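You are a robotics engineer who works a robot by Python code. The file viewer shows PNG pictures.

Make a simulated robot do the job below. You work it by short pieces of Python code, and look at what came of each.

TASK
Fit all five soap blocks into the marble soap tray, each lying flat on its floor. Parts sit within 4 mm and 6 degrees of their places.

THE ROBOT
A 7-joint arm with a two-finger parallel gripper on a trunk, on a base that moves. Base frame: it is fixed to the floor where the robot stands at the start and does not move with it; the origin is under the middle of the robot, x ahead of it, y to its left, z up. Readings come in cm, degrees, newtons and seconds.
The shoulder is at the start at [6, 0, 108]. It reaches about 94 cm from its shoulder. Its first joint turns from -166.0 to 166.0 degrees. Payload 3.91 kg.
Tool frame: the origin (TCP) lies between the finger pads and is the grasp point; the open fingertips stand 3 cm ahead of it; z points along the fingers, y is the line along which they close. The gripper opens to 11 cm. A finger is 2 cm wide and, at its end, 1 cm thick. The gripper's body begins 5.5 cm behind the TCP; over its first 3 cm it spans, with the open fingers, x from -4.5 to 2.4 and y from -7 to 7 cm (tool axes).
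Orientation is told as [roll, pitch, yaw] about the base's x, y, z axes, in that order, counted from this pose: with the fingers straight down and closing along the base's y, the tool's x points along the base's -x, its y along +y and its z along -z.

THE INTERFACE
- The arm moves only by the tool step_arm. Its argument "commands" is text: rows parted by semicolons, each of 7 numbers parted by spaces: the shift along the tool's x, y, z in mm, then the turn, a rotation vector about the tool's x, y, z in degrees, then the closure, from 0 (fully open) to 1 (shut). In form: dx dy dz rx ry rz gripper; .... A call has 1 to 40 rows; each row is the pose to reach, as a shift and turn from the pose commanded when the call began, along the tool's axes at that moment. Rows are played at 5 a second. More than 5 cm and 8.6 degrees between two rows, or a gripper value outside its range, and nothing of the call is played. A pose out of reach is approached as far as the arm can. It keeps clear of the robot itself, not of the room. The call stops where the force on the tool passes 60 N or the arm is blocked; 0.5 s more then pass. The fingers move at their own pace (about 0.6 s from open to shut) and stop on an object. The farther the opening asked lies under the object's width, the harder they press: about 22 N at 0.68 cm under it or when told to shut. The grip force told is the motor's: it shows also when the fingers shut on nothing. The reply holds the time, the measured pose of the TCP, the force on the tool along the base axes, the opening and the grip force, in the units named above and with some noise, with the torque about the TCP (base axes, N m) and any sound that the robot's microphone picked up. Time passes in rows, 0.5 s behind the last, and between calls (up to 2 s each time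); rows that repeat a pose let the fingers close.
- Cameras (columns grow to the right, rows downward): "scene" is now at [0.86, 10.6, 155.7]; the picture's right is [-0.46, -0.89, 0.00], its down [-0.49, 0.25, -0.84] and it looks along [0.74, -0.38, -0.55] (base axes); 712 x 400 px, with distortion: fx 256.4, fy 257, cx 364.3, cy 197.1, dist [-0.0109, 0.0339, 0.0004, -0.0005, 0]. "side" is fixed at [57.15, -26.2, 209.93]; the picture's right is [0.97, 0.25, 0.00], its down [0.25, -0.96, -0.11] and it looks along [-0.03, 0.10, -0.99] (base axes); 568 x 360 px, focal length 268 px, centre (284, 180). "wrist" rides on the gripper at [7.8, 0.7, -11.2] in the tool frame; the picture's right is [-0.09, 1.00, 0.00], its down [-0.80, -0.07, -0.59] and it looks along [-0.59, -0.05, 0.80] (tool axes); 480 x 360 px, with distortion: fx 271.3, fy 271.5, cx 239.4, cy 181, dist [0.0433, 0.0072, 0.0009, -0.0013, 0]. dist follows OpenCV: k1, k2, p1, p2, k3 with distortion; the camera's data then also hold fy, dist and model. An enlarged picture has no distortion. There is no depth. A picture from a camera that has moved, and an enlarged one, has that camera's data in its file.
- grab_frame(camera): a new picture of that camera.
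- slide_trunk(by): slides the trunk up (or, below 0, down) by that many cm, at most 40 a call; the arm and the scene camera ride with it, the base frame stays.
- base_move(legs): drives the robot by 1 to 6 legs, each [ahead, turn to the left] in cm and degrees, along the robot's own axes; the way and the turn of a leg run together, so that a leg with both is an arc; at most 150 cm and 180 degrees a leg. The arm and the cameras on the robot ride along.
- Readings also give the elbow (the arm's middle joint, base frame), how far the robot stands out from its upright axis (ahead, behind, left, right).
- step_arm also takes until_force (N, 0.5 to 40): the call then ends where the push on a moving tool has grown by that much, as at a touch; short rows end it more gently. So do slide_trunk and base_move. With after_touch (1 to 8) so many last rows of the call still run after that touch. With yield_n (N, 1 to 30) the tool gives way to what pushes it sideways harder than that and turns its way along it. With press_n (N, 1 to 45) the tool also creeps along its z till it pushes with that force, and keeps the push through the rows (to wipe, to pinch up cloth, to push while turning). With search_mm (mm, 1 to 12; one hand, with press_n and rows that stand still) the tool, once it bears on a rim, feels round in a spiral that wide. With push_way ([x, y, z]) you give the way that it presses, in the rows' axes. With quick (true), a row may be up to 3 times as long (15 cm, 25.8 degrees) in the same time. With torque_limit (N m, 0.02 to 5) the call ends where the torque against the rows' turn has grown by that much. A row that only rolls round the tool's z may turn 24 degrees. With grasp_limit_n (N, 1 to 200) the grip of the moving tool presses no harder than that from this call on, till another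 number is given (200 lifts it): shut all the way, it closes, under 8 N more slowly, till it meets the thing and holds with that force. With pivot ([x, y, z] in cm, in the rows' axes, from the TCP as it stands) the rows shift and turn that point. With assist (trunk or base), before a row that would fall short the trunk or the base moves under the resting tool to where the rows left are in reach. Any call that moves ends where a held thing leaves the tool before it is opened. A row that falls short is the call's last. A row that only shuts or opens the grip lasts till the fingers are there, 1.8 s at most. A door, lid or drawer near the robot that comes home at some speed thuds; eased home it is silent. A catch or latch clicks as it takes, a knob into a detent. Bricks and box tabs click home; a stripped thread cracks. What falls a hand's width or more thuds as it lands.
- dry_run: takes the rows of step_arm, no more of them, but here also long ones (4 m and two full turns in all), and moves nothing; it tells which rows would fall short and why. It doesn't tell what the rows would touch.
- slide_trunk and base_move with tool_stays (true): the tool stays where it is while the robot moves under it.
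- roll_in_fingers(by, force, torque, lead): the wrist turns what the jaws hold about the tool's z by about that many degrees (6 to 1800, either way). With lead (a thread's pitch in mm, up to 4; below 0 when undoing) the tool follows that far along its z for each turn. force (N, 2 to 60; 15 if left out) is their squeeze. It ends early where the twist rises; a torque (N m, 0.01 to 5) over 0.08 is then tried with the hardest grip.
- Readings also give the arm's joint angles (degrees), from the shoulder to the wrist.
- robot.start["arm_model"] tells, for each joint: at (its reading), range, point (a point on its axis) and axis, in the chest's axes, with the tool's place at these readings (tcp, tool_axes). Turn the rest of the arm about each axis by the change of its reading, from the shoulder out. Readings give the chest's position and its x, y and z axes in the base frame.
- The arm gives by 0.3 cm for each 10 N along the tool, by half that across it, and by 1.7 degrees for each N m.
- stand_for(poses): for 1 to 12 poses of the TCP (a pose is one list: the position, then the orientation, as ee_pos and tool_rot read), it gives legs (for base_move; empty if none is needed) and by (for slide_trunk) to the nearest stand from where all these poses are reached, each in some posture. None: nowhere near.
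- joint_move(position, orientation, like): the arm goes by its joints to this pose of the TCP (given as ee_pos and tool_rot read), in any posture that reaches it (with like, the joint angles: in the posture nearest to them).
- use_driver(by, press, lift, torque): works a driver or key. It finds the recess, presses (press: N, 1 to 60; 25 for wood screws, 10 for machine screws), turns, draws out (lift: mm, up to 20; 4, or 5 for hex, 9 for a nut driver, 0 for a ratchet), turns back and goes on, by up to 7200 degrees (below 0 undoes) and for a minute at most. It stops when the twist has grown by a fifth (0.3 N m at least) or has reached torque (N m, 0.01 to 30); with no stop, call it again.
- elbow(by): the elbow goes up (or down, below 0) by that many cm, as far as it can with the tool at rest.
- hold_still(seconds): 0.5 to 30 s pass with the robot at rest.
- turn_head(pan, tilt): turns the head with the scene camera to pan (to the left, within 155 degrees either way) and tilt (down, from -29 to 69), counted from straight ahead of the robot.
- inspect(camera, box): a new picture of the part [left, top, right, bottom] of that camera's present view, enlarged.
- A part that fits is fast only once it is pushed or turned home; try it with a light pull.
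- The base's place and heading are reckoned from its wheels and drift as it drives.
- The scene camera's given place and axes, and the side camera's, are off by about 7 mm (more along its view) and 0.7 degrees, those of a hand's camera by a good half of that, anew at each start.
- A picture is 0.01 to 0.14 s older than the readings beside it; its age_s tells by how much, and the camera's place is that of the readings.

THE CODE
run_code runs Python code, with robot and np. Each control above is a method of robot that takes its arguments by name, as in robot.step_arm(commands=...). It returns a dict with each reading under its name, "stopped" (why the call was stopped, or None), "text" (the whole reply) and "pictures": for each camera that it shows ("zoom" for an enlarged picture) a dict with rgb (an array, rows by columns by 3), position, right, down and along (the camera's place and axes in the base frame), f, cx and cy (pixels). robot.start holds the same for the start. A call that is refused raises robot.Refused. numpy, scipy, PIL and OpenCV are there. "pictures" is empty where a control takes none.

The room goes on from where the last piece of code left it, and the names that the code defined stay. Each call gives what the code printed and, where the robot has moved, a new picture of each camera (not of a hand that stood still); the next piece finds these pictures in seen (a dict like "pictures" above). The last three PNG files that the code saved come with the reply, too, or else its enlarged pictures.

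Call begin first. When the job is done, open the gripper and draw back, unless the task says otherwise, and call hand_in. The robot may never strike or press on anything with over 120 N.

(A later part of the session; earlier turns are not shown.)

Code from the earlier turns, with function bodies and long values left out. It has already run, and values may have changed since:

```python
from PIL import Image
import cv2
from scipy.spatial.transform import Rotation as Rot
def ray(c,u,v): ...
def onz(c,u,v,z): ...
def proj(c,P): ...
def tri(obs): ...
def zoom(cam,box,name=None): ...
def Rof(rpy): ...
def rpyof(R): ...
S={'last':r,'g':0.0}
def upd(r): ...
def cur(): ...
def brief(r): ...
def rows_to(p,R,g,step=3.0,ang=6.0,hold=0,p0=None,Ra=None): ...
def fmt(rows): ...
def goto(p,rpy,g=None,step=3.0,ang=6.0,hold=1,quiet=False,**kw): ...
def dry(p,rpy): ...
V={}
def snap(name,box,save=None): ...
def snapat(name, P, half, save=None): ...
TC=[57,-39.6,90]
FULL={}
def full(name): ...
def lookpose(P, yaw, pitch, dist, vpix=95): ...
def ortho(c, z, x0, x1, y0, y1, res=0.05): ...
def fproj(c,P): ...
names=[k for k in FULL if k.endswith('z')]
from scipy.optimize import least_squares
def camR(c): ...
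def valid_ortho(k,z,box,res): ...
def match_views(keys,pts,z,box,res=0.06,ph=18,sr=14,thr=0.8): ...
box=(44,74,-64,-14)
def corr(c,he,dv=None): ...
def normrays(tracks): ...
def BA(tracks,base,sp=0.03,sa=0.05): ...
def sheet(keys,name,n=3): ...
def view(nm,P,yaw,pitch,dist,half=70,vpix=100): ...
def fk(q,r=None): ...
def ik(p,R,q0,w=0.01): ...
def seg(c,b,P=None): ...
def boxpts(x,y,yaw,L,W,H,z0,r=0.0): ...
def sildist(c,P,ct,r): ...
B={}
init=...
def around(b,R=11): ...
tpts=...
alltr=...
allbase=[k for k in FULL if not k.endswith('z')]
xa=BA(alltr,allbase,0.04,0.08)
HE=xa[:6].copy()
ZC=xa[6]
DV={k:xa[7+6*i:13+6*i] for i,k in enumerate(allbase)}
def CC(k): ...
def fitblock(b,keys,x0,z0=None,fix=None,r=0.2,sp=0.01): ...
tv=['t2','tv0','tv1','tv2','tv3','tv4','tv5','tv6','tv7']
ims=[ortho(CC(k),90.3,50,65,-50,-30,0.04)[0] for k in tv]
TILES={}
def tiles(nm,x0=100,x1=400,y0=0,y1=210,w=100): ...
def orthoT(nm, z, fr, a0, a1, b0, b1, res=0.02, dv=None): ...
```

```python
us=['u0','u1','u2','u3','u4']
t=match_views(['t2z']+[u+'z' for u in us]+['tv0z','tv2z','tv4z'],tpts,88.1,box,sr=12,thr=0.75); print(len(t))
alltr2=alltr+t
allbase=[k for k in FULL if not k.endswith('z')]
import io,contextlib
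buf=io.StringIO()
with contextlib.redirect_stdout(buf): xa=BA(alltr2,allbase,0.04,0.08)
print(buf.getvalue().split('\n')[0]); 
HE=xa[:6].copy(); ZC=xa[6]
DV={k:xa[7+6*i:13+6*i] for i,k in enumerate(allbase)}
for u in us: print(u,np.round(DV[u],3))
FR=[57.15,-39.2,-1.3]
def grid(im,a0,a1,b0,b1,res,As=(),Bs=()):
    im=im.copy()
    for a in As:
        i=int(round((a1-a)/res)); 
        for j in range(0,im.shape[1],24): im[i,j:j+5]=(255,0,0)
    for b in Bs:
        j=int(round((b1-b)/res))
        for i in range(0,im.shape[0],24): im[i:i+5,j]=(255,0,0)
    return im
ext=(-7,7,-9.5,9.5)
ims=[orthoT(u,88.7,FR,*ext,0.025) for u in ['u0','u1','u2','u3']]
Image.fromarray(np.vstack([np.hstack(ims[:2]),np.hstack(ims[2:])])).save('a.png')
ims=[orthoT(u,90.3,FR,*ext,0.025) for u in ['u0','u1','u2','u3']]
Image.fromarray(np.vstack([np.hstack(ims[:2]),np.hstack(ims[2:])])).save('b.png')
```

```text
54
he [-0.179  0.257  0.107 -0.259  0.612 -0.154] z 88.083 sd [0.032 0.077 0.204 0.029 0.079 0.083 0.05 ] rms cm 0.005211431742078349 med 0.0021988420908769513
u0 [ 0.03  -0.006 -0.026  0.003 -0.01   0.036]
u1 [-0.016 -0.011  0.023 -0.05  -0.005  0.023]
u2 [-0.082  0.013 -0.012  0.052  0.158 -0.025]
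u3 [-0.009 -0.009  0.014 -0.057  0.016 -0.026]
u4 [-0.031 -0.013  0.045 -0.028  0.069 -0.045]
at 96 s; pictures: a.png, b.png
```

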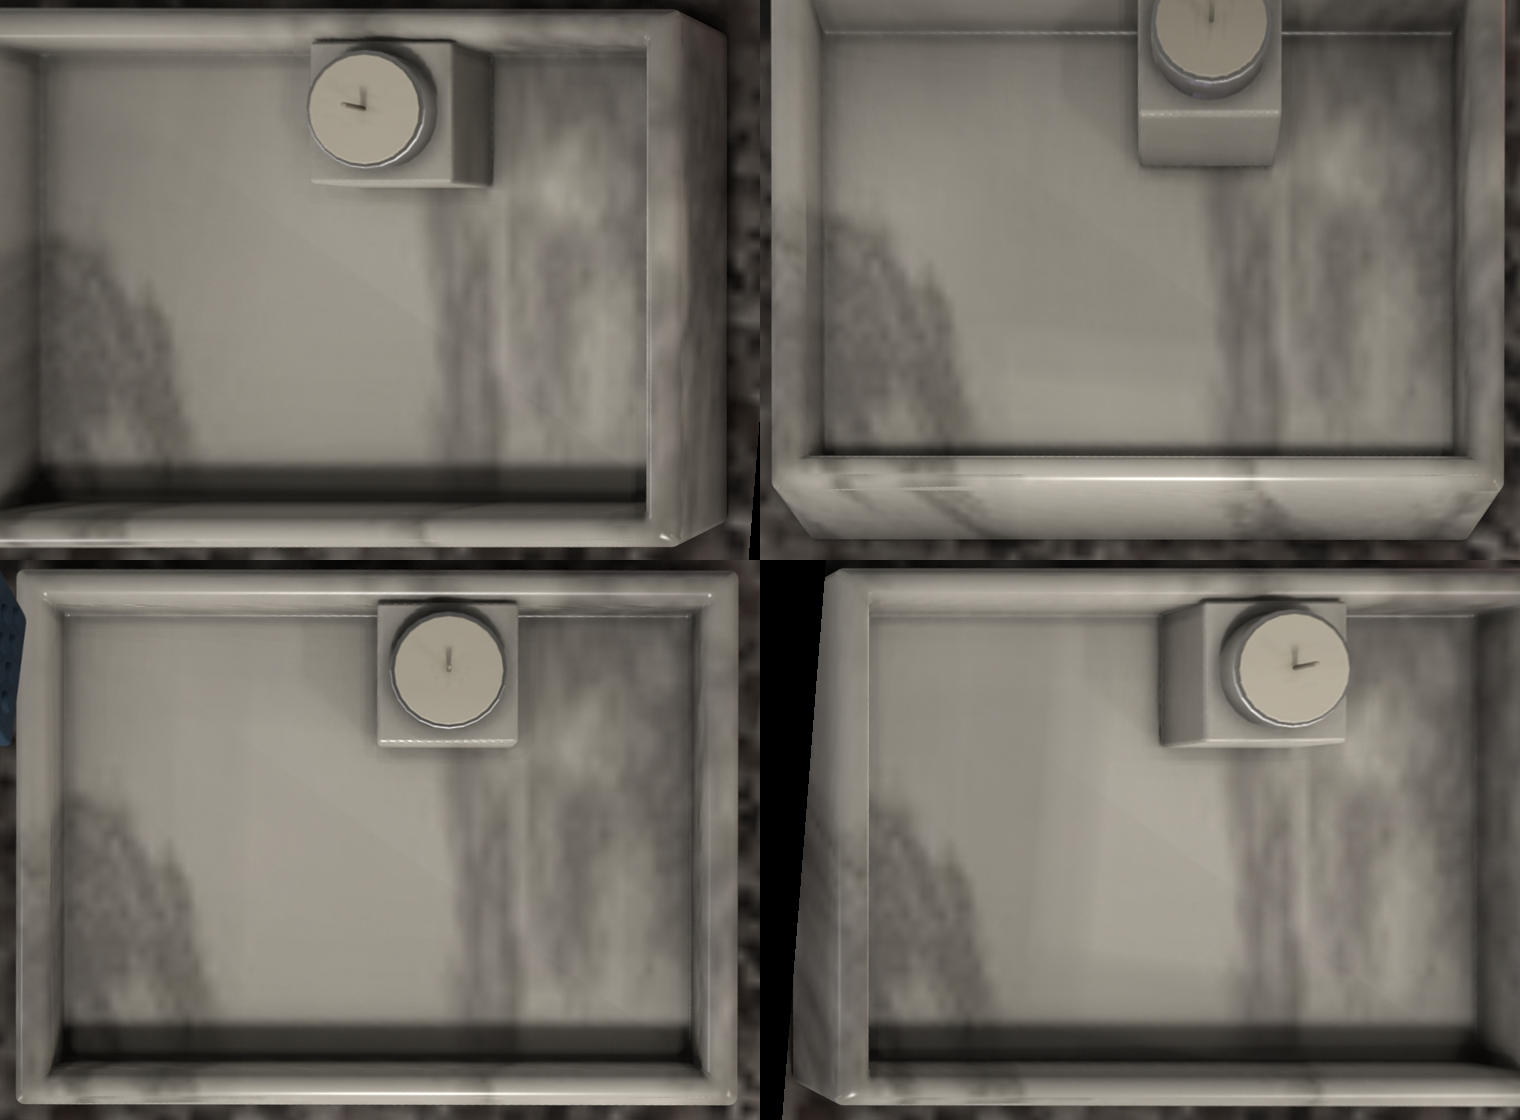

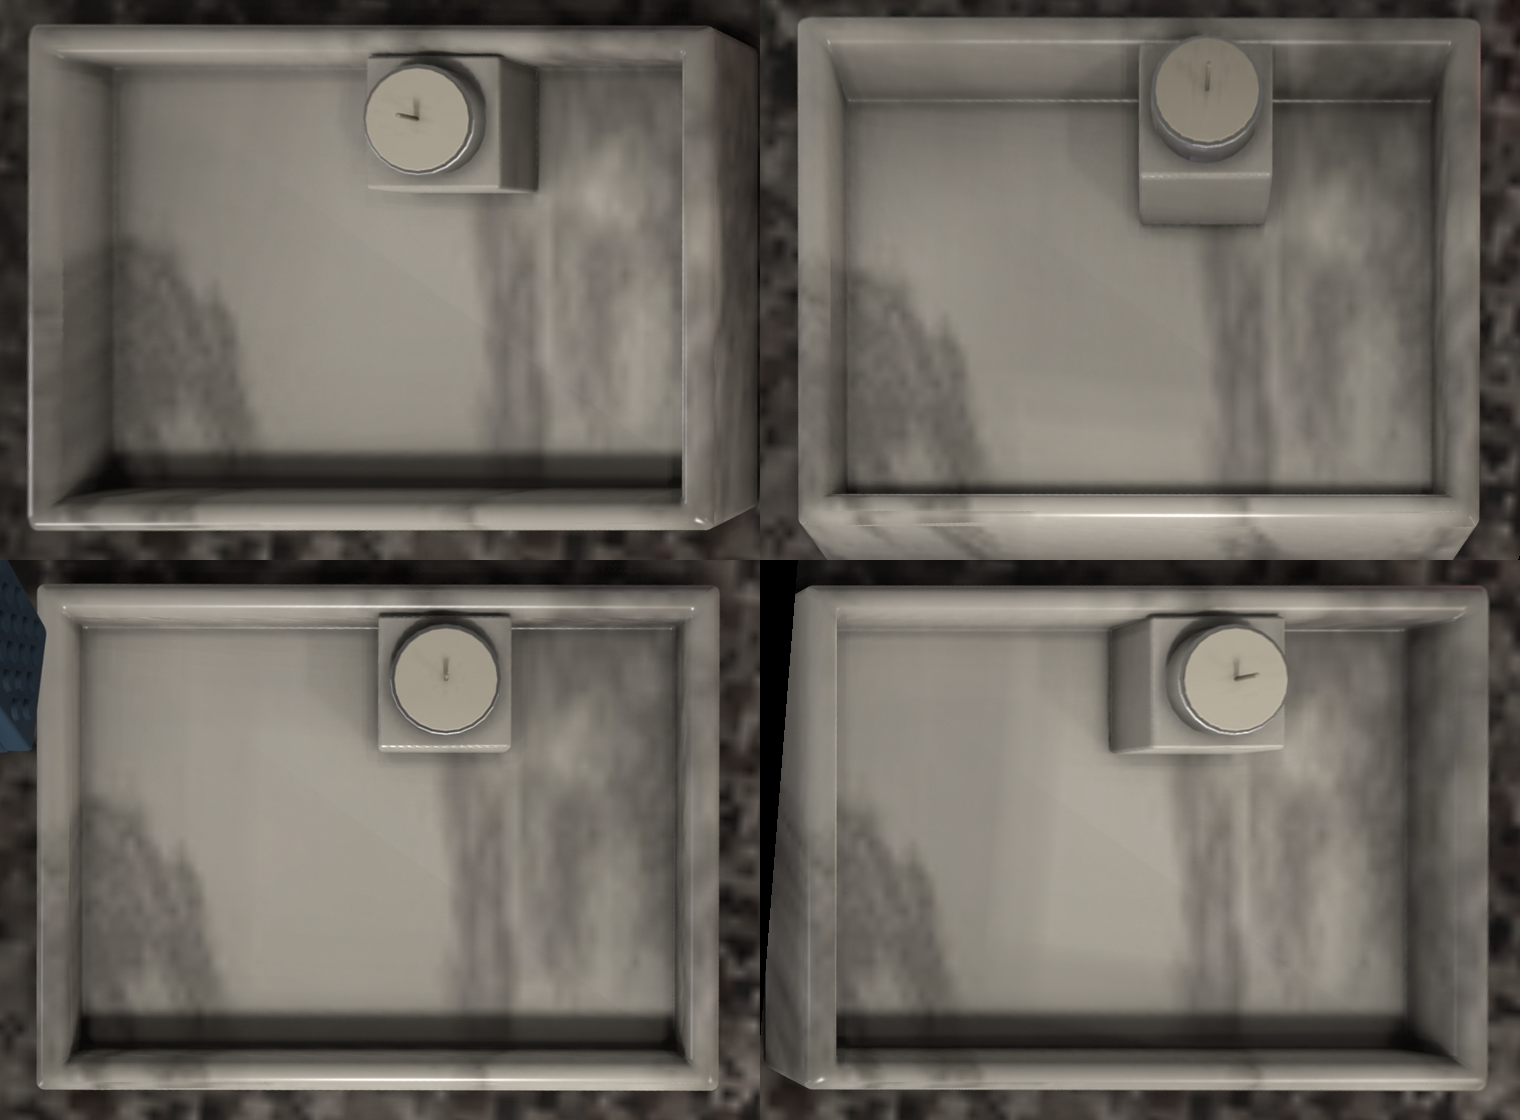

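```python
def T2W(a,b,fr=None):
    fr=FR if fr is None else fr; c,s=np.cos(np.radians(fr[2])),np.sin(np.radians(fr[2])); return np.array([fr[0]+c*a-s*b,fr[1]+s*a+c*b])
def W2T(P,fr=None):
    fr=FR if fr is None else fr; c,s=np.cos(np.radians(fr[2])),np.sin(np.radians(fr[2])); d=np.array(P[:2])-fr[:2]; return np.array([c*d[0]+s*d[1],-s*d[0]+c*d[1]]+list(P[2:]))
def triO(obs,z,ext=(-7,7,-9.5,9.5),res=0.025):
    A=np.zeros((3,3));b=np.zeros(3);L=[]
    for k,j,i in obs:
        P=np.r_[T2W(ext[1]-i*res,ext[3]-j*res),z]; o=CC(k)['position']; d=(P-o)/np.linalg.norm(P-o); M=np.eye(3)-np.outer(d,d); A+=M;b+=M@o;L.append((M,o))
    P=np.linalg.solve(A,b); return np.round(W2T(P),2),np.round([np.linalg.norm(M@(P-o)) for M,o in L],2)
for nm,obs in [('floorFL',[('u0',42,55),('u1',65,32),('u2',66,55)]),('floorFR',[('u1',693,32),('u2',692,57),('u3',716,57)]),
 ('cbaseNR',[('u0',493,186),('u1',514,167)]),('cbaseNL',[('u1',380,166),('u3',401,186)]),
 ('ctopNR',[('u0',453,186),('u1',521,113),('u2',517,186),('u3',585,183)]),('ctopNL',[('u0',311,184),('u1',378,113),('u2',379,186),('u3',443,183)]),
 ('wickbase',[('u0',364,107),('u1',452,22),('u2',450,108),('u3',535,107)]),('wicktop',[('u0',342,103),('u3',559,102)])]:
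    print(nm,*triO(obs,88.7))
for nm,obs in [('rimFL',[('u0',30,26),('u1',39,19),('u2',40,25)]),('rimFR',[('u1',719,20),('u2',719,27),('u3',728,27)]),('rimNL',[('u0',30,529),('u2',38,528)]),('rimNR',[('u3',728,529),('u2',718,529)])]:
    print(nm,*triO(obs,90.3))
ims=[grid(orthoT(u,90.05,FR,*ext,0.025),*ext,0.025,As=(-5.5,5.5),Bs=(7.6,-7.8)) for u in ['u0','u1','u2','u3']]
Image.fromarray(np.vstack([np.hstack(ims[:2]),np.hstack(ims[2:])])).save('b.png')
for u in us: print(u,W2T(CC(u)['position']))
```

```text
floorFL [ 5.48  7.65 89.39] [0.01 0.02 0.01]
floorFR [ 5.42 -7.6  89.44] [0.01 0.02 0.01]
cbaseNR [ 2.29 -3.26 89.3 ] [0.01 0.01]
cbaseNL [ 2.280e+00 -1.000e-02  8.934e+01] [0.01 0.01]
ctopNR [ 2.21 -3.24 90.66] [0.04 0.04 0.03 0.02]
ctopNL [2.230e+00 1.000e-02 9.066e+01] [0.01 0.03 0.03 0.02]
wickbase [ 3.92 -1.64 91.12] [0.02 0.04 0.03 0.02]
wicktop [ 3.92 -1.63 91.73] [0.01 0.01]
rimFL [ 6.3   8.44 90.52] [0.02 0.02 0.03]
rimFR [ 6.26 -8.41 90.53] [0.02 0.01 0.02]
rimNL [-6.16  8.48 90.52] [0.01 0.01]
rimNR [-6.16 -8.37 90.59] [0. 0.]
u0 [  0.1430585  -21.0455239  114.52396373]
u1 [-18.04275124  -0.29650273 111.5738314 ]
u2 [ 5.16678155e-02 -3.44586417e-01  1.17962733e+02]
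u3 [ -0.19542744  19.88965879 114.68435203]
u4 [ -0.13024254  -0.77333605 121.81981692]
at 96 s; pictures: b.png
```

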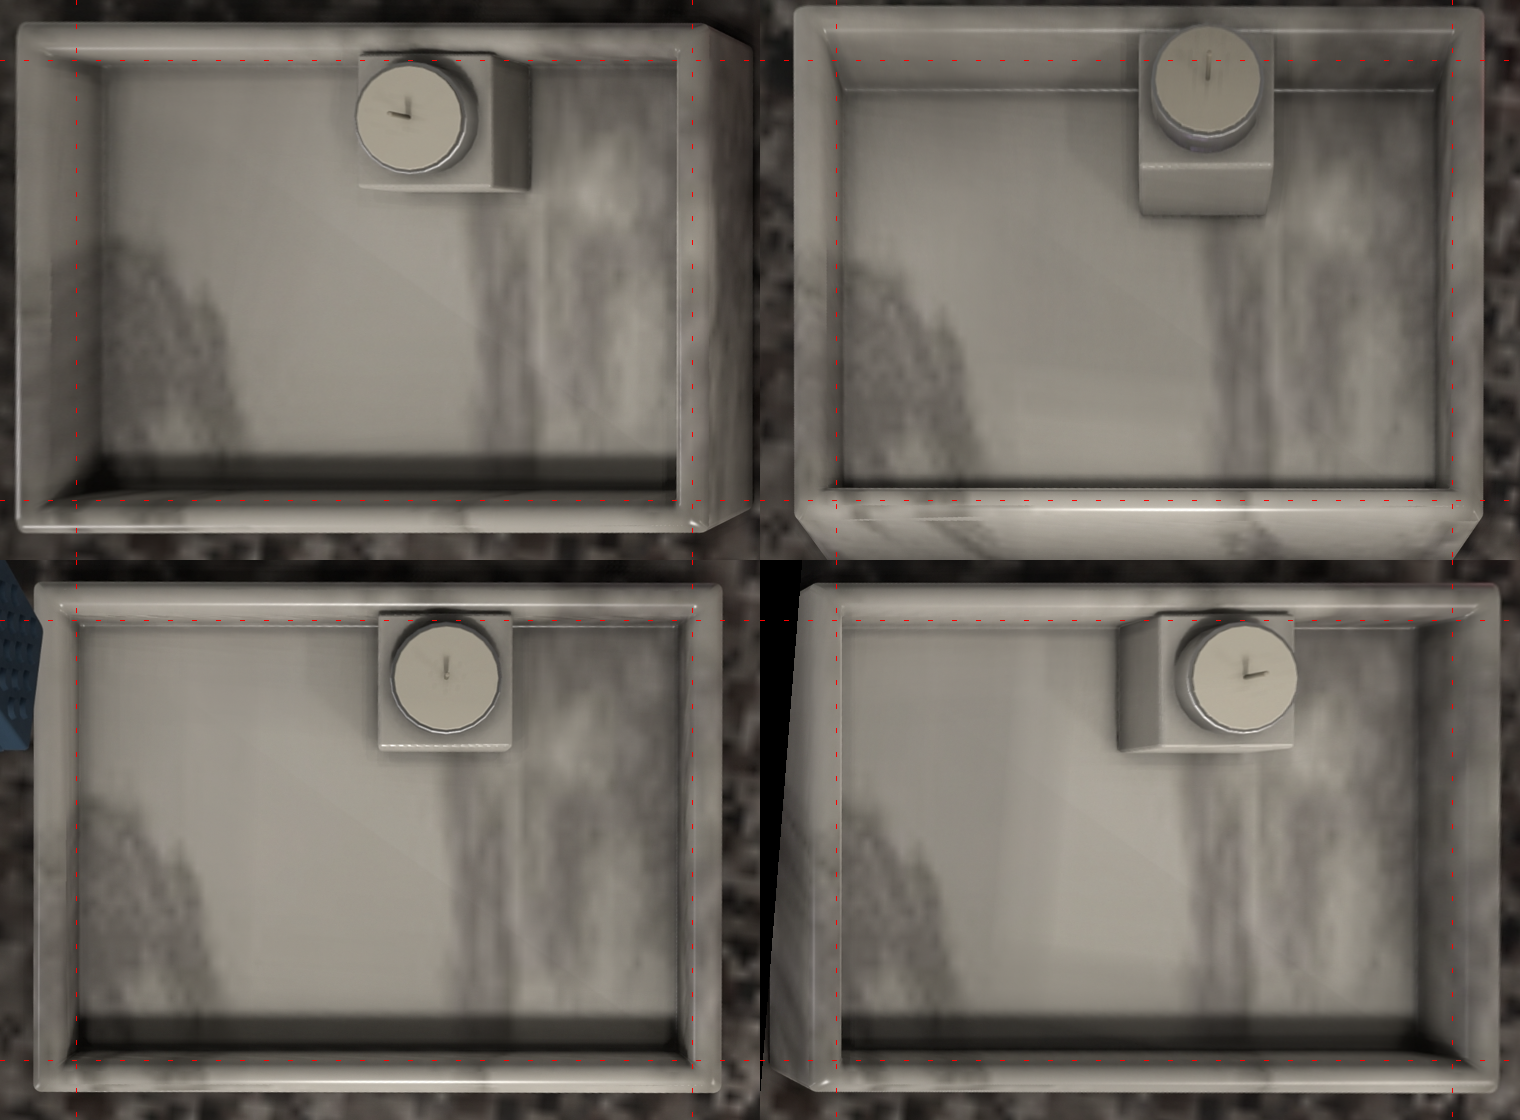

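```python
FR=list(T2W(0.06,0.035))+[-1.4]; print(FR)
# nominal camera in tool frame, averaged over all views
HEp=np.mean([FULL[k]['ee'][1].T@(FULL[k]['position']-FULL[k]['ee'][0]) for k in allbase],0)
HER=Rot.from_matrix([FULL[k]['ee'][1].T@camR(FULL[k]) for k in allbase]).mean().as_matrix()
print(HEp,np.std([FULL[k]['ee'][1].T@(FULL[k]['position']-FULL[k]['ee'][0]) for k in allbase],0))
def toolcam(c):
    d=dict(c); d['position']=HEp; d['right'],d['down'],d['along']=HER.T; return corr(d,HE)
def toolpose(c):
    R=camR(c)@HER.T; return np.array(c['position'])-R@HEp,R
def draw(im,c,P,edges=None,col=(255,0,0),sc=1):
    uv=fproj(c,P)*sc+(sc-1)/2
    if edges is None:
        for u,v in uv: cv2.circle(im,(int(round(u*16)),int(round(v*16))),32,col,-1,cv2.LINE_AA,4)
    else:
        for i,j in edges: cv2.line(im,tuple(np.round(uv[i]*16).astype(int).tolist()),tuple(np.round(uv[j]*16).astype(int).tolist()),col,1,cv2.LINE_AA,4)
    return im
ims=[]
for bx in ([90,110,190,185],[300,100,400,175]):
    c=zoom('wrist',bx); im=c['rgb'].copy()
    draw(im,toolcam(c),[[x,y,z] for x in(-1,1) for y in (-5.5,5.5,-6.5,6.5) for z in (3,2,1,0)]); ims.append(im)
Image.fromarray(np.hstack(ims)).save('a.png')
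# packing search
pcs={'pink':(7,4),'purple':(7,5),'yellow':(5,4),'blue':(7,3),'green':(9,3)}
g=np.zeros((10,14),int); g[0:3,7:10]=9; sols=[]
def rec(left,pl):
    e=np.argwhere(g==0)
    if not len(e): sols.append(pl); return
    d,w=e[0]
    for b in left:
        for (dd,ww) in {pcs[b],pcs[b][::-1]}:
            if d+dd<=10 and w+ww<=14 and not g[d:d+dd,w:w+ww].any():
                g[d:d+dd,w:w+ww]=1; rec([x for x in left if x!=b],pl+[(b,int(d),int(w),dd,ww)]); g[d:d+dd,w:w+ww]=0
rec(list(pcs),[]); print(sols)
```

```text
[np.float64(57.21077861323441), np.float64(-39.166370248688075), -1.4]
[  7.85403383   0.65516854 -11.23951358] [0.08050044 0.10071386 0.09857756]
[[('blue', 0, 0, 3, 7), ('pink', 0, 10, 7, 4), ('purple', 3, 0, 7, 5), ('yellow', 3, 5, 4, 5), ('green', 7, 5, 3, 9)]]
at 96 s; pictures: a.png
```

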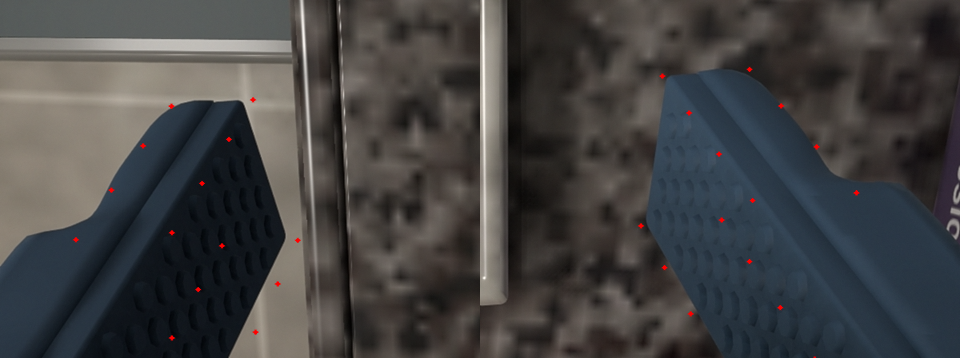

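```python
goto([57,-22,104],[0,0,0],g=0.95,step=4,quiet=True)
r=goto([57,-22,92.0],[0,0,0],hold=3)
def still(t=0.6):
    r=upd(robot.hold_still(seconds=t)); return r
r=still(1); print(r['text'])
c=zoom('wrist',[195,95,295,170]); im=c['rgb'].copy(); g=r['finger_gap']/2
draw(im,toolcam(c),[[x,y,z] for x in(-1,1) for y in (-g,g,-g-1,g+1) for z in (3,2)]); Image.fromarray(im).save('a.png')
r=goto([57,-22,90.5],[0,0,0],step=0.05,hold=0,until_force=2.0); print(r['text'])
r=still(1); brief(r); print(r.get('mean force'))
r=goto([57,-22,96],[0,0,0])
```

```text
pos [57.15, -22.34, 91.91] rot [0.0, 0.2, 0.0] F [-0.3, 0.8, -0.6] T [0.0, 0.02, -0.03] gap 0.58 gf 0.1 stop None 
clock: 102.0
ee_pos: [57.15, -22.35, 91.94]
tool_rot: [0.0, 0.2, 0.0]
wrist_force: [0.3, -0.4, -0.6]
mean force: [0.08, -0.09, -0.1]
torque: [0.02, 0.0, 0.05]
finger_gap: 0.58
gripper_force: 0.1
joint angles: [-0.4, 21.4, 7.1, 132.1, -6.0, 26.8, 6.5]
elbow: [38.06, -23.7, 142.25]
trunk travel left (down, up): [-52.5, 8.5]
robot x, y, heading: [14.35, -22.19, -5.8]
stands out: [47.4, 25.7, 25.8, 25.8]
chest position: [14.82, -22.09, 107.96]
chest axes: [[0.9947, -0.1029, 0.0], [0.1029, 0.9947, -0.0001], [0.0001, 0.0001, 1.0]]
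head pan, tilt: [10.1, 34.9]
pos [56.94, -21.88, 91.06] rot [0.0, 0.2, 0.0] F [-0.2, 0.3, 1.9] T [0.04, -0.03, -0.02] gap 0.56 gf 0.1 stop stopped in row 26: the force on the tool changed by as much as was asked; the commanded pose now lies on the row's line, as far along as the tool got 
clock: 107.6
ee_pos: [56.94, -21.88, 91.06]
tool_rot: [0.0, 0.2, 0.0]
wrist_force: [-0.2, 0.3, 1.9]
torque: [0.04, -0.03, -0.02]
finger_gap: 0.56
gripper_force: 0.1
joint angles: [-1.3, 22.6, 6.7, 132.6, -6.3, 25.2, 7.5]
elbow: [38.9, -23.73, 141.76]
joints allow a turn about the tool's z of: [230.0, -240.0]
trunk travel left (down, up): [-52.5, 8.5]
robot x, y, heading: [14.35, -22.19, -5.8]
stands out: [47.3, 25.7, 25.8, 25.8]
chest position: [14.81, -22.09, 107.96]
chest axes: [[0.9947, -0.1029, 0.0], [0.1029, 0.9947, -0.0001], [0.0, 0.0001, 1.0]]
head pan, tilt: [10.1, 34.9]
stopped in row 26: the force on the tool changed by as much as was asked; the commanded pose now lies on the row's line, as far along as the tool got
pos [56.94, -21.88, 91.06] rot [0.0, 0.2, 0.0] F [-0.5, -0.2, 1.3] T [-0.01, -0.04, -0.01] gap 0.56 gf 0.1 stop None 
[-0.05, 0.02, 1.12]
pos [56.87, -21.87, 95.85] rot [0.0, 0.1, 0.0] F [0.4, 0.3, 0.0] T [0.04, 0.0, -0.01] gap 0.58 gf 0.0 stop None
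at 109 s; pictures: scene, wrist, side, a.png
```

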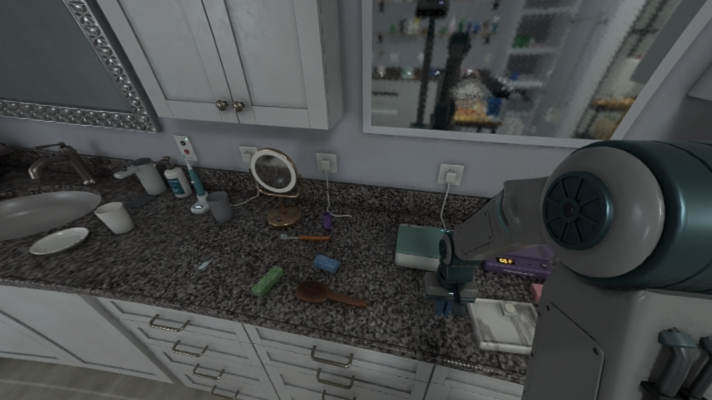

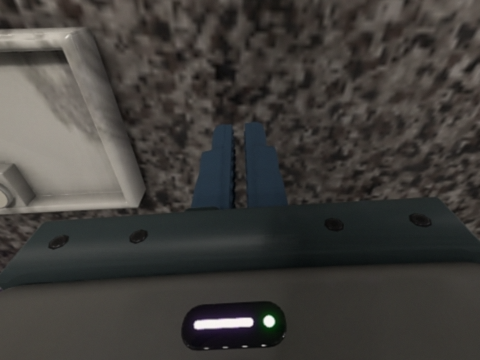

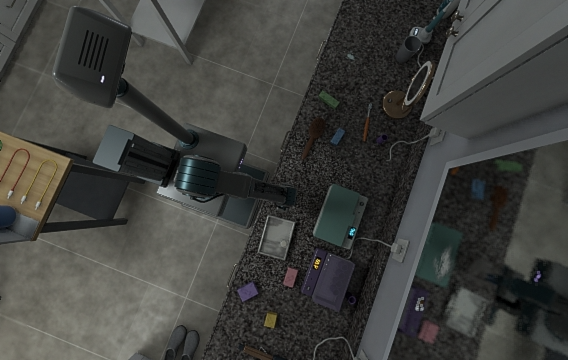

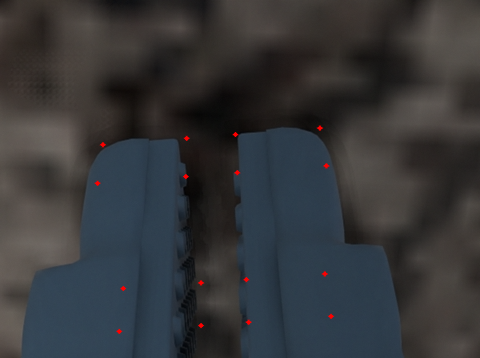

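```python
def campose():
    c=robot.grab_frame(camera='wrist')['pictures']['wrist']; return toolpose(c)
def rel(dw,g=None,n=1,hold=2,rot=(0,0,0),**kw):
    # world-axes shift from the commanded pose
    if g is None: g=S['g']
    S['g']=g; p,R=cur(); d=R.T@np.array(dw,float)*10; rv=R.T@np.array(rot,float)
    rows=[list(d*i/n)+list(rv*i/n)+[g] for i in range(1,n+1)]; rows+=[rows[-1]]*hold
    return upd(robot.step_arm(commands=fmt(rows),**kw))
def rep():
    p,R=campose(); r=S['last']; print(r['clock'],r['ee_pos'],r['tool_rot'],'| cam',np.round(p,2),np.round(rpyof(R),2))
rep(); still(); rep(); still(); rep()
for d in [(0,0.1,0),(0,0.1,0),(0,-0.1,0),(0,-0.1,0),(0.1,0,0),(0.1,0,0),(-0.1,0,0),(-0.1,0,0),(0,0,1),(0,0,-1),(0,3,0),(0,-3,0)]:
    rel(d); print(d,end=' '); rep()
still(2); rep()
```

```text
109.4 [56.87, -21.87, 95.85] [0.0, 0.1, 0.0] | cam [ 56.87 -21.86  95.83] [-0.17 -0.04 -0.04]
110.0 [56.96, -21.88, 95.85] [0.0, 0.2, 0.0] | cam [ 56.9  -21.85  95.77] [-0.17  0.04 -0.03]
110.6 [56.96, -21.88, 95.85] [0.0, 0.2, 0.0] | cam [ 56.86 -21.94  95.79] [-0.22  0.13 -0.03]
(0, 0.1, 0) 111.3 [56.81, -21.85, 95.92] [0.0, 0.2, 0.0] | cam [ 56.79 -21.82  95.82] [-0.19  0.05 -0.03]
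(0, 0.1, 0) 112.0 [57.05, -21.77, 95.92] [0.0, 0.2, 0.0] | cam [ 56.82 -21.69  95.99] [-0.08  0.15 -0.03]
(0, -0.1, 0) 112.7 [57.01, -21.86, 95.86] [0.0, 0.2, 0.0] | cam [ 56.94 -21.85  95.86] [-0.14  0.05 -0.07]
(0, -0.1, 0) 113.4 [56.92, -21.88, 95.79] [0.0, 0.2, 0.0] | cam [ 56.95 -21.96  95.85] [-0.16  0.14 -0.1 ]
(0.1, 0, 0) 114.1 [57.12, -21.91, 96.02] [0.0, 0.2, 0.0] | cam [ 56.98 -21.98  96.01] [-0.12  0.05 -0.15]
(0.1, 0, 0) 114.8 [57.17, -22.05, 95.88] [0.0, 0.2, 0.0] | cam [ 57.15 -21.92  96.02] [-0.12  0.01 -0.1 ]
(-0.1, 0, 0) 115.6 [57.08, -21.9, 95.79] [0.0, 0.2, 0.0] | cam [ 57.18 -21.79  95.82] [-0.09  0.1  -0.09]
(-0.1, 0, 0) 116.3 [56.98, -21.93, 95.85] [0.0, 0.2, 0.0] | cam [ 56.97 -21.83  95.87] [-0.1   0.06 -0.15]
(0, 0, 1) 117.0 [57.04, -21.97, 96.8] [0.0, 0.2, 0.0] | cam [ 56.8  -22.01  96.86] [-0.18 -0.01 -0.08]
(0, 0, -1) 117.7 [56.88, -22.09, 95.89] [0.0, 0.2, 0.0] | cam [ 56.94 -21.81  95.89] [-0.14  0.15 -0.02]
(0, 3, 0) 118.6 [56.89, -18.94, 95.78] [-0.1, 0.2, 0.0] | cam [ 56.84 -18.98  95.83] [-0.2  -0.01 -0.08]
(0, -3, 0) 119.2 [56.89, -21.98, 95.84] [0.0, 0.2, 0.0] | cam [ 56.81 -22.04  95.85] [-0.12  0.17  0.1 ]
121.2 [56.9, -22.01, 95.85] [0.0, 0.2, 0.0] | cam [ 56.81 -22.06  95.85] [-0.15  0.17  0.09]
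at 121 s; pictures: scene, wrist, side
```

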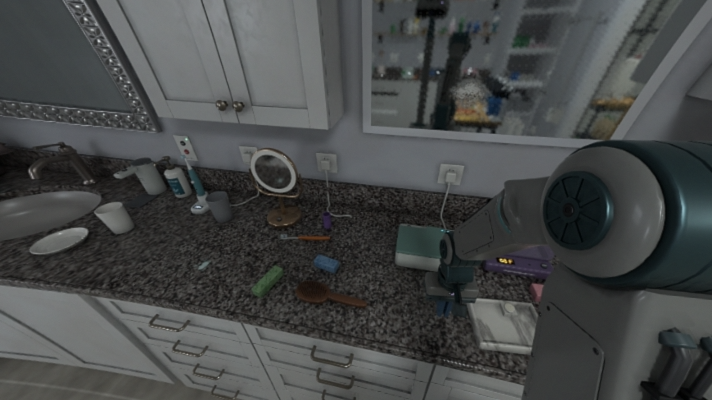

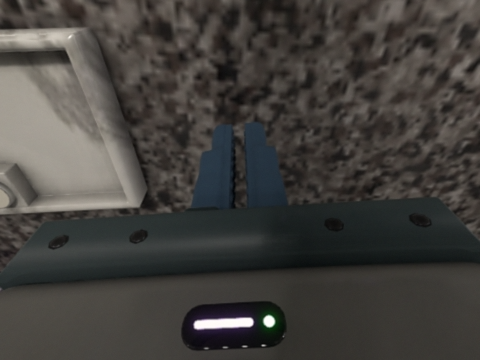

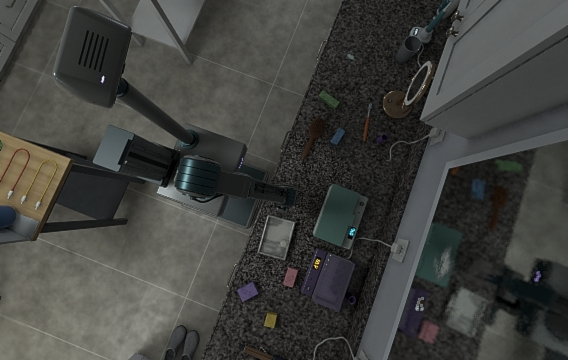

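```python
for b in init: B[b]=fitblock(b,[k for k in V if k.startswith(b)],B[b],r=0.23)
DIM={'pink':(7.54,4.255,2.8),'purple':(7.52,5.345,2.8),'yellow':(5.345,4.25,2.8),'blue':(7.52,3.11,2.8),'green':(9.71,3.13,2.8)}
EDG=[(0,1),(1,2),(2,3),(3,0),(4,5),(5,6),(6,7),(7,4),(0,4),(1,5),(2,6),(3,7)]
def gfor(gap): return float(np.clip(1-gap/11.0,0,1))
def blockP(b,x,r):
    L,W,H=DIM[b]; P=boxpts(0,0,0,L,W,H,-H/2,r)
    return P@Rot.from_euler('xyz',[x[4],x[5],x[3]],degrees=True).as_matrix().T+x[:3]
def fingermask(c,gap):
    # fingers + body in this (wrist) picture
    tc=toolcam(c); H,W=c['rgb'].shape[:2]; m=np.zeros((H,W),np.uint8); g=gap/2
    for s in(-1,1):
        for P in ([[x,s*y,z] for x in(-1.12,1.12) for y in(g-0.1,g+1.15) for z in(3.1,1.2)],[[x,s*y,z] for x in(-1.2,1.2) for y in(g-0.1,g+1.75) for z in(1.6,-5.5)]):
            cv2.fillConvexPoly(m,cv2.convexHull(np.round(fproj(tc,P)).astype(np.int32)),1)
    P=[[x,y,z] for x in(-4.5,2.6) for y in(-7,7) for z in(-5.3,-6)]
    cv2.fillConvexPoly(m,cv2.convexHull(np.round(fproj(tc,P)).astype(np.int32)),1)
    return m
def fitpose(b,c,x0,sig,gap=None,show=None,cc=None,r=0.23):
    # x = centre xyz, yaw, roll, pitch in the world
    cc=corr(c,HE) if cc is None else cc; x0=np.array(x0,float); sig=np.array(sig,float)
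    ct,m=seg(c,b,None)
    if gap is not None:
        fm=cv2.dilate(fingermask(c,gap),np.ones((7,7),np.uint8)); ct=ct[fm[ct[:,1].astype(int),ct[:,0].astype(int)]==0]
    def f(x): return np.r_[sildist(cc,blockP(b,x,r),ct,r)/0.02/np.sqrt(len(ct)/40),(x-x0)/sig]
    s=least_squares(f,x0,loss='soft_l1'); d=sildist(cc,blockP(b,s.x,r),ct,r)
    ct=ct[np.abs(d)<0.08]; s=least_squares(f,s.x,loss='soft_l1'); d2=sildist(cc,blockP(b,s.x,r),ct,r)
    if show:
        im=cv2.resize(c['rgb'],None,fx=2,fy=2,interpolation=cv2.INTER_CUBIC); draw(im,cc,blockP(b,s.x,0),EDG,sc=2)
        for u,v in ct: im[int(v*2),int(u*2)]=(255,255,0)
        Image.fromarray(im).save(show)
    print('fit',b,np.round(s.x,2),'n',len(ct),'/',len(d),'rms',round(np.sqrt(np.mean(d2**2)),3),'mean',round(d2.mean(),3))
    return s.x
def wz(P,half):
    c0=robot.grab_frame(camera='wrist')['pictures']['wrist']
    u,v=fproj(corr(c0,HE),P)[0]; hw,hh=half,half*0.75
    u=np.clip(u,hw,480-hw); v=np.clip(v,hh,360-hh)
    return zoom('wrist',[u-hw,v-hh,u+hw,v+hh])
b='blue'; x,y,yaw=B[b][:3]
goto([62,-10,106],[0,0,0],g=gfor(9.6),step=4,quiet=True)
goto([x,y,104],[0,0,yaw-90],step=4,quiet=True)
goto([x,y,96],[0,0,yaw-90],step=2,hold=3)
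c=wz([x,y,ZC+1.4],90); xp=fitpose(b,c,[x,y,ZC+1.4,yaw,0,0],[1,1,0.06,5,0.15,0.15],S['last']['finger_gap'],'a.png')
p,R=toolpose(c); print(p,rpyof(R),xp[:3]-p)
```

```text
pink [ 67.187 -54.105  85.231   7.566   4.267   2.819] cost 11.3 offs 0.01
purple [ 50.829 -64.339  40.31    7.453   5.339   2.848] cost 64.3 offs 0.03
yellow [ 63.174 -73.337  90.023   5.348   4.241   2.831] cost 8.1 offs 0.02
blue [73.513 11.61  70.926  7.518  3.062  2.877] cost 47.7 offs 0.07
green [ 65.643  27.924 -23.048   9.709   3.135   2.815] cost 5.8 offs 0.01
pos [73.51, 11.59, 96.14] rot [0.3, 0.0, -18.9] F [-0.4, 0.4, -0.3] T [-0.02, -0.02, 0.0] gap 9.59 gf 0.0 stop None 
fit blue [ 7.336e+01  1.162e+01  8.954e+01  7.090e+01 -4.000e-02  0.000e+00] n 284 / 284 rms 0.01 mean 0.0
[73.50128289 11.58586156 96.21766636] [ 2.25517825e-01  2.39548548e-03 -1.89177913e+01] [-0.13810097  0.03411775 -6.68151723]
at 126 s; pictures: scene, wrist, side, a.png
```

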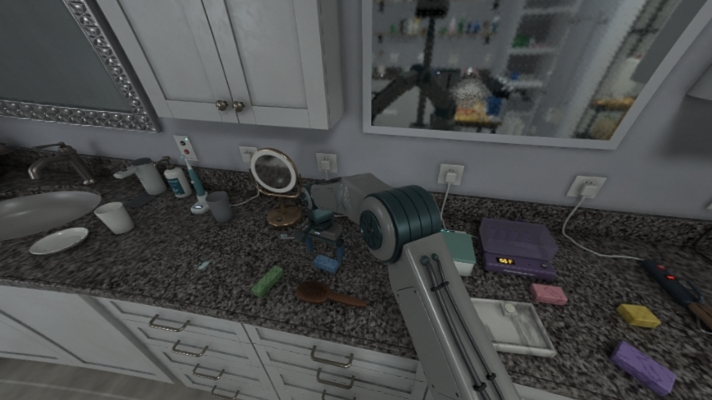

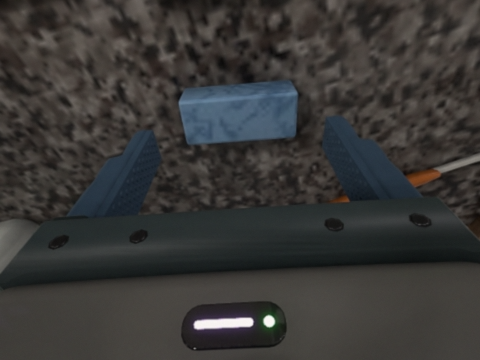

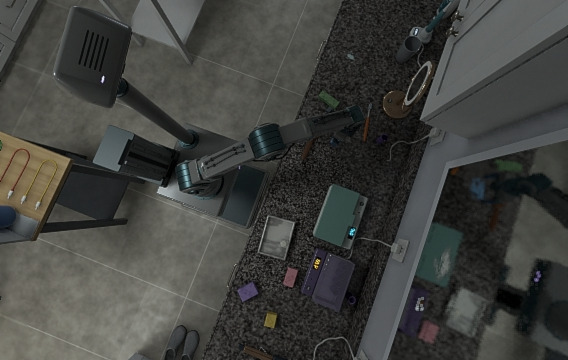

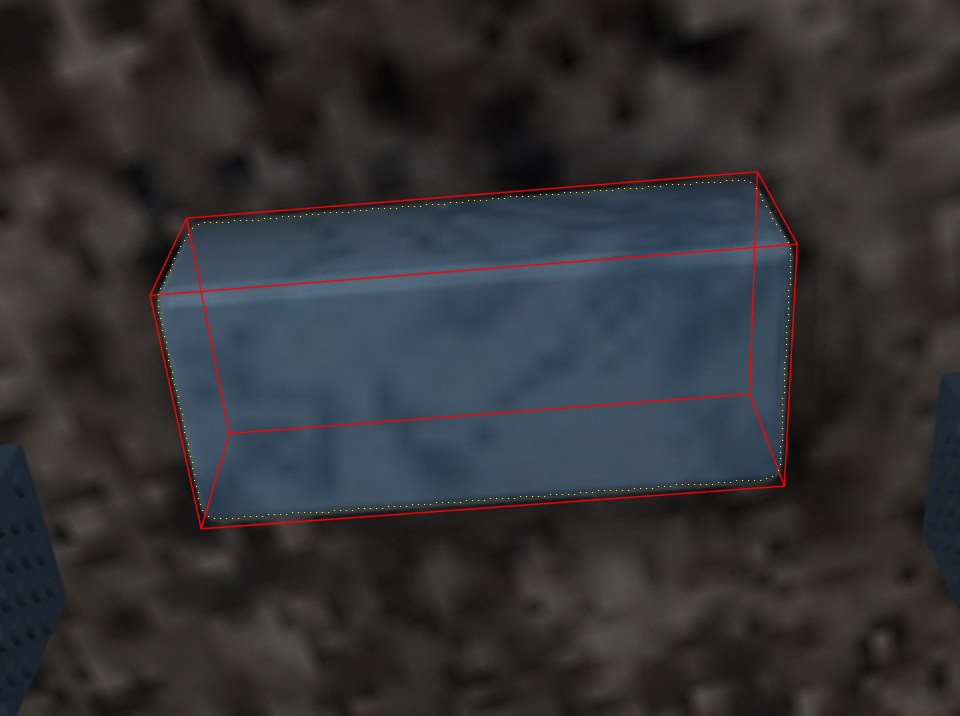

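```python
np.set_printoptions(suppress=True,precision=3)
def align_down(xp,c,yaw_t,depth):
    p,R=toolpose(c); tgt=xp[:3]+[0,0,3+1.4-depth]
    rv=Rot.from_matrix(Rof([0,0,yaw_t])@R.T).as_rotvec(degrees=True)
    d=tgt-p
    rel([d[0],d[1],0],rot=rv,n=1,hold=0)
    r=rel([0,0,d[2]],n=int(np.ceil(abs(d[2])/0.4)),hold=2,until_force=4); brief(r); return r
r=align_down(xp,c,xp[3]-90,0.82)
c=wz([x,y,ZC+1.4],110); xp2=fitpose(b,c,xp,[1,1,0.06,5,0.15,0.15],S['last']['finger_gap'],'a.png')
p,R=toolpose(c); print(p,rpyof(R),xp2[:3]-p)
```

```text
pos [73.41, 11.69, 92.9] rot [-0.1, -0.2, -19.4] F [-0.2, -0.9, -0.2] T [-0.01, -0.02, 0.01] gap 9.59 gf 0.0 stop None 
fit blue [73.45 11.65 89.43 70.93 -0.05 -0.02] n 266 / 266 rms 0.015 mean -0.001
[73.453 11.697 92.998] [ -0.216  -0.182 -19.357] [ 0.    -0.049 -3.564]
at 129 s; pictures: scene, wrist, side, a.png
```

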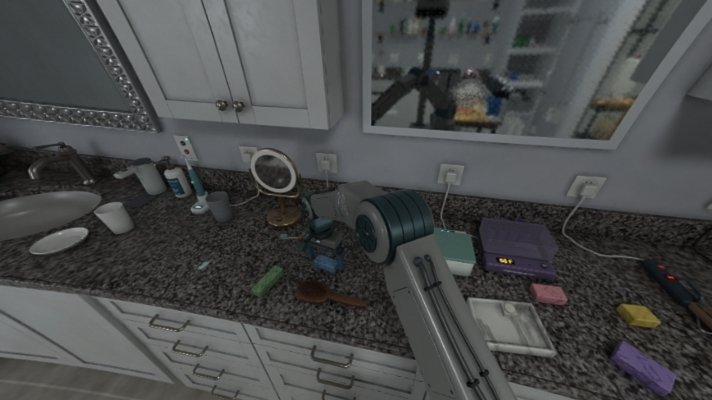

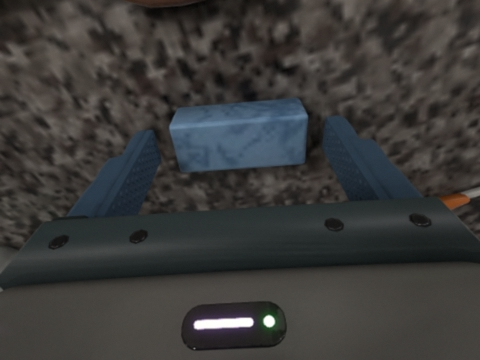

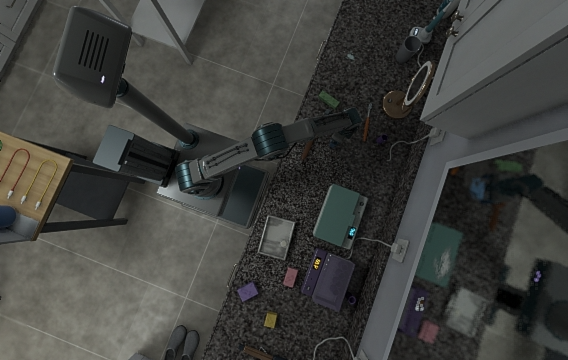

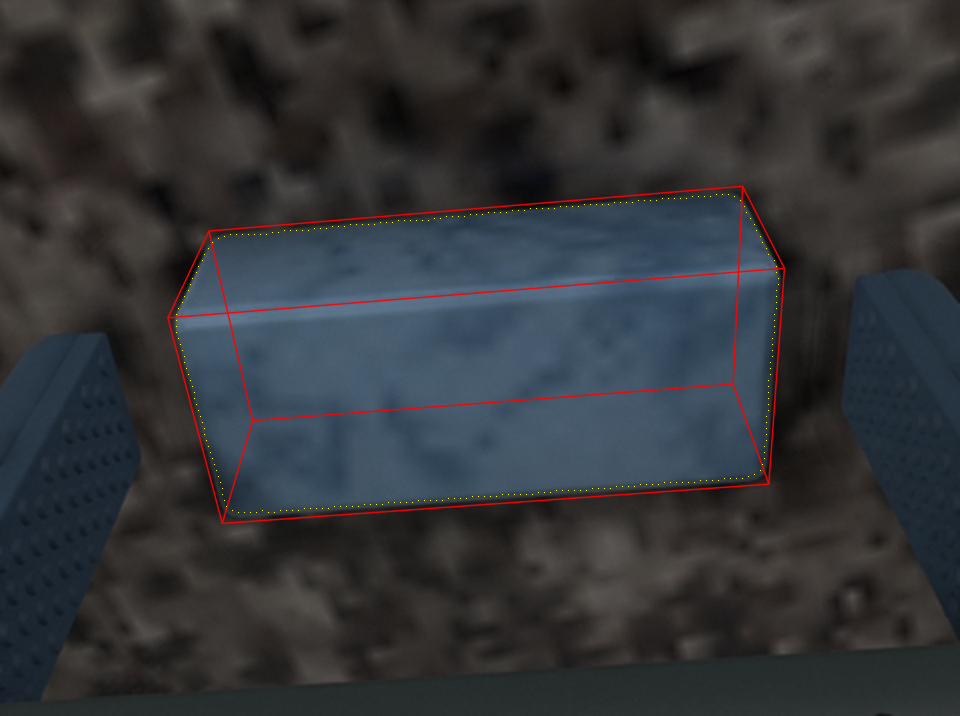

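```python
def grip(width,under=0.7):
    rel([0,0,0],g=gfor(width+0.5),hold=1)
    r=rel([0,0,0],g=gfor(width-under),hold=4); brief(r); return r
rel([0,-0.04,0],rot=[0.15,0.15,0.25],hold=0)
r=grip(7.52)
r=rel([0,0,3],n=6); brief(r); print(r.get('mean force'))
def inhand(b,dz,yawoff,show='a.png',half=110,sig=(0.5,0.3,0.08,2,0.5,2)):
    c0=robot.grab_frame(camera='wrist')['pictures']['wrist']; p,R=toolpose(c0)
    c=wz(p+R@[0,0,dz],half); p,R=toolpose(c)
    x=fitpose(b,c,list(p+R@[0,0,dz])+[rpyof(R)[2]+yawoff,0,0],sig,S['last']['finger_gap'],show)
    Rb=Rot.from_euler('xyz',[x[4],x[5],x[3]],degrees=True).as_matrix()
    H={'p':R.T@(x[:3]-p),'R':R.T@Rb}; print('in hand',H['p'],'yaw off',round(x[3]-rpyof(R)[2],2),'tilt',x[4:]); return H
Hh=inhand('blue',3.57,90,sig=(0.5,0.5,0.08,2,1,1))
```

```text
pos [73.51, 11.66, 93.19] rot [-0.2, 0.2, -19.0] F [-0.6, -0.9, 0.1] T [0.0, 0.0, -0.03] gap 7.51 gf 22.1 stop None 
pos [73.58, 11.49, 96.15] rot [-0.2, 0.2, -19.0] F [-0.2, -0.2, -0.4] T [0.0, 0.03, -0.01] gap 7.51 gf 21.8 stop None 
[-0.4, 0.24, -0.38]
fit blue [73.49 11.62 92.51 71.01 -0.5  -0.27] n 199 / 199 rms 0.01 mean -0.0
in hand [ 0.001 -0.041  3.563] yaw off 89.98 tilt [-0.502 -0.272]
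at 134 s; pictures: scene, wrist, side, a.png
```

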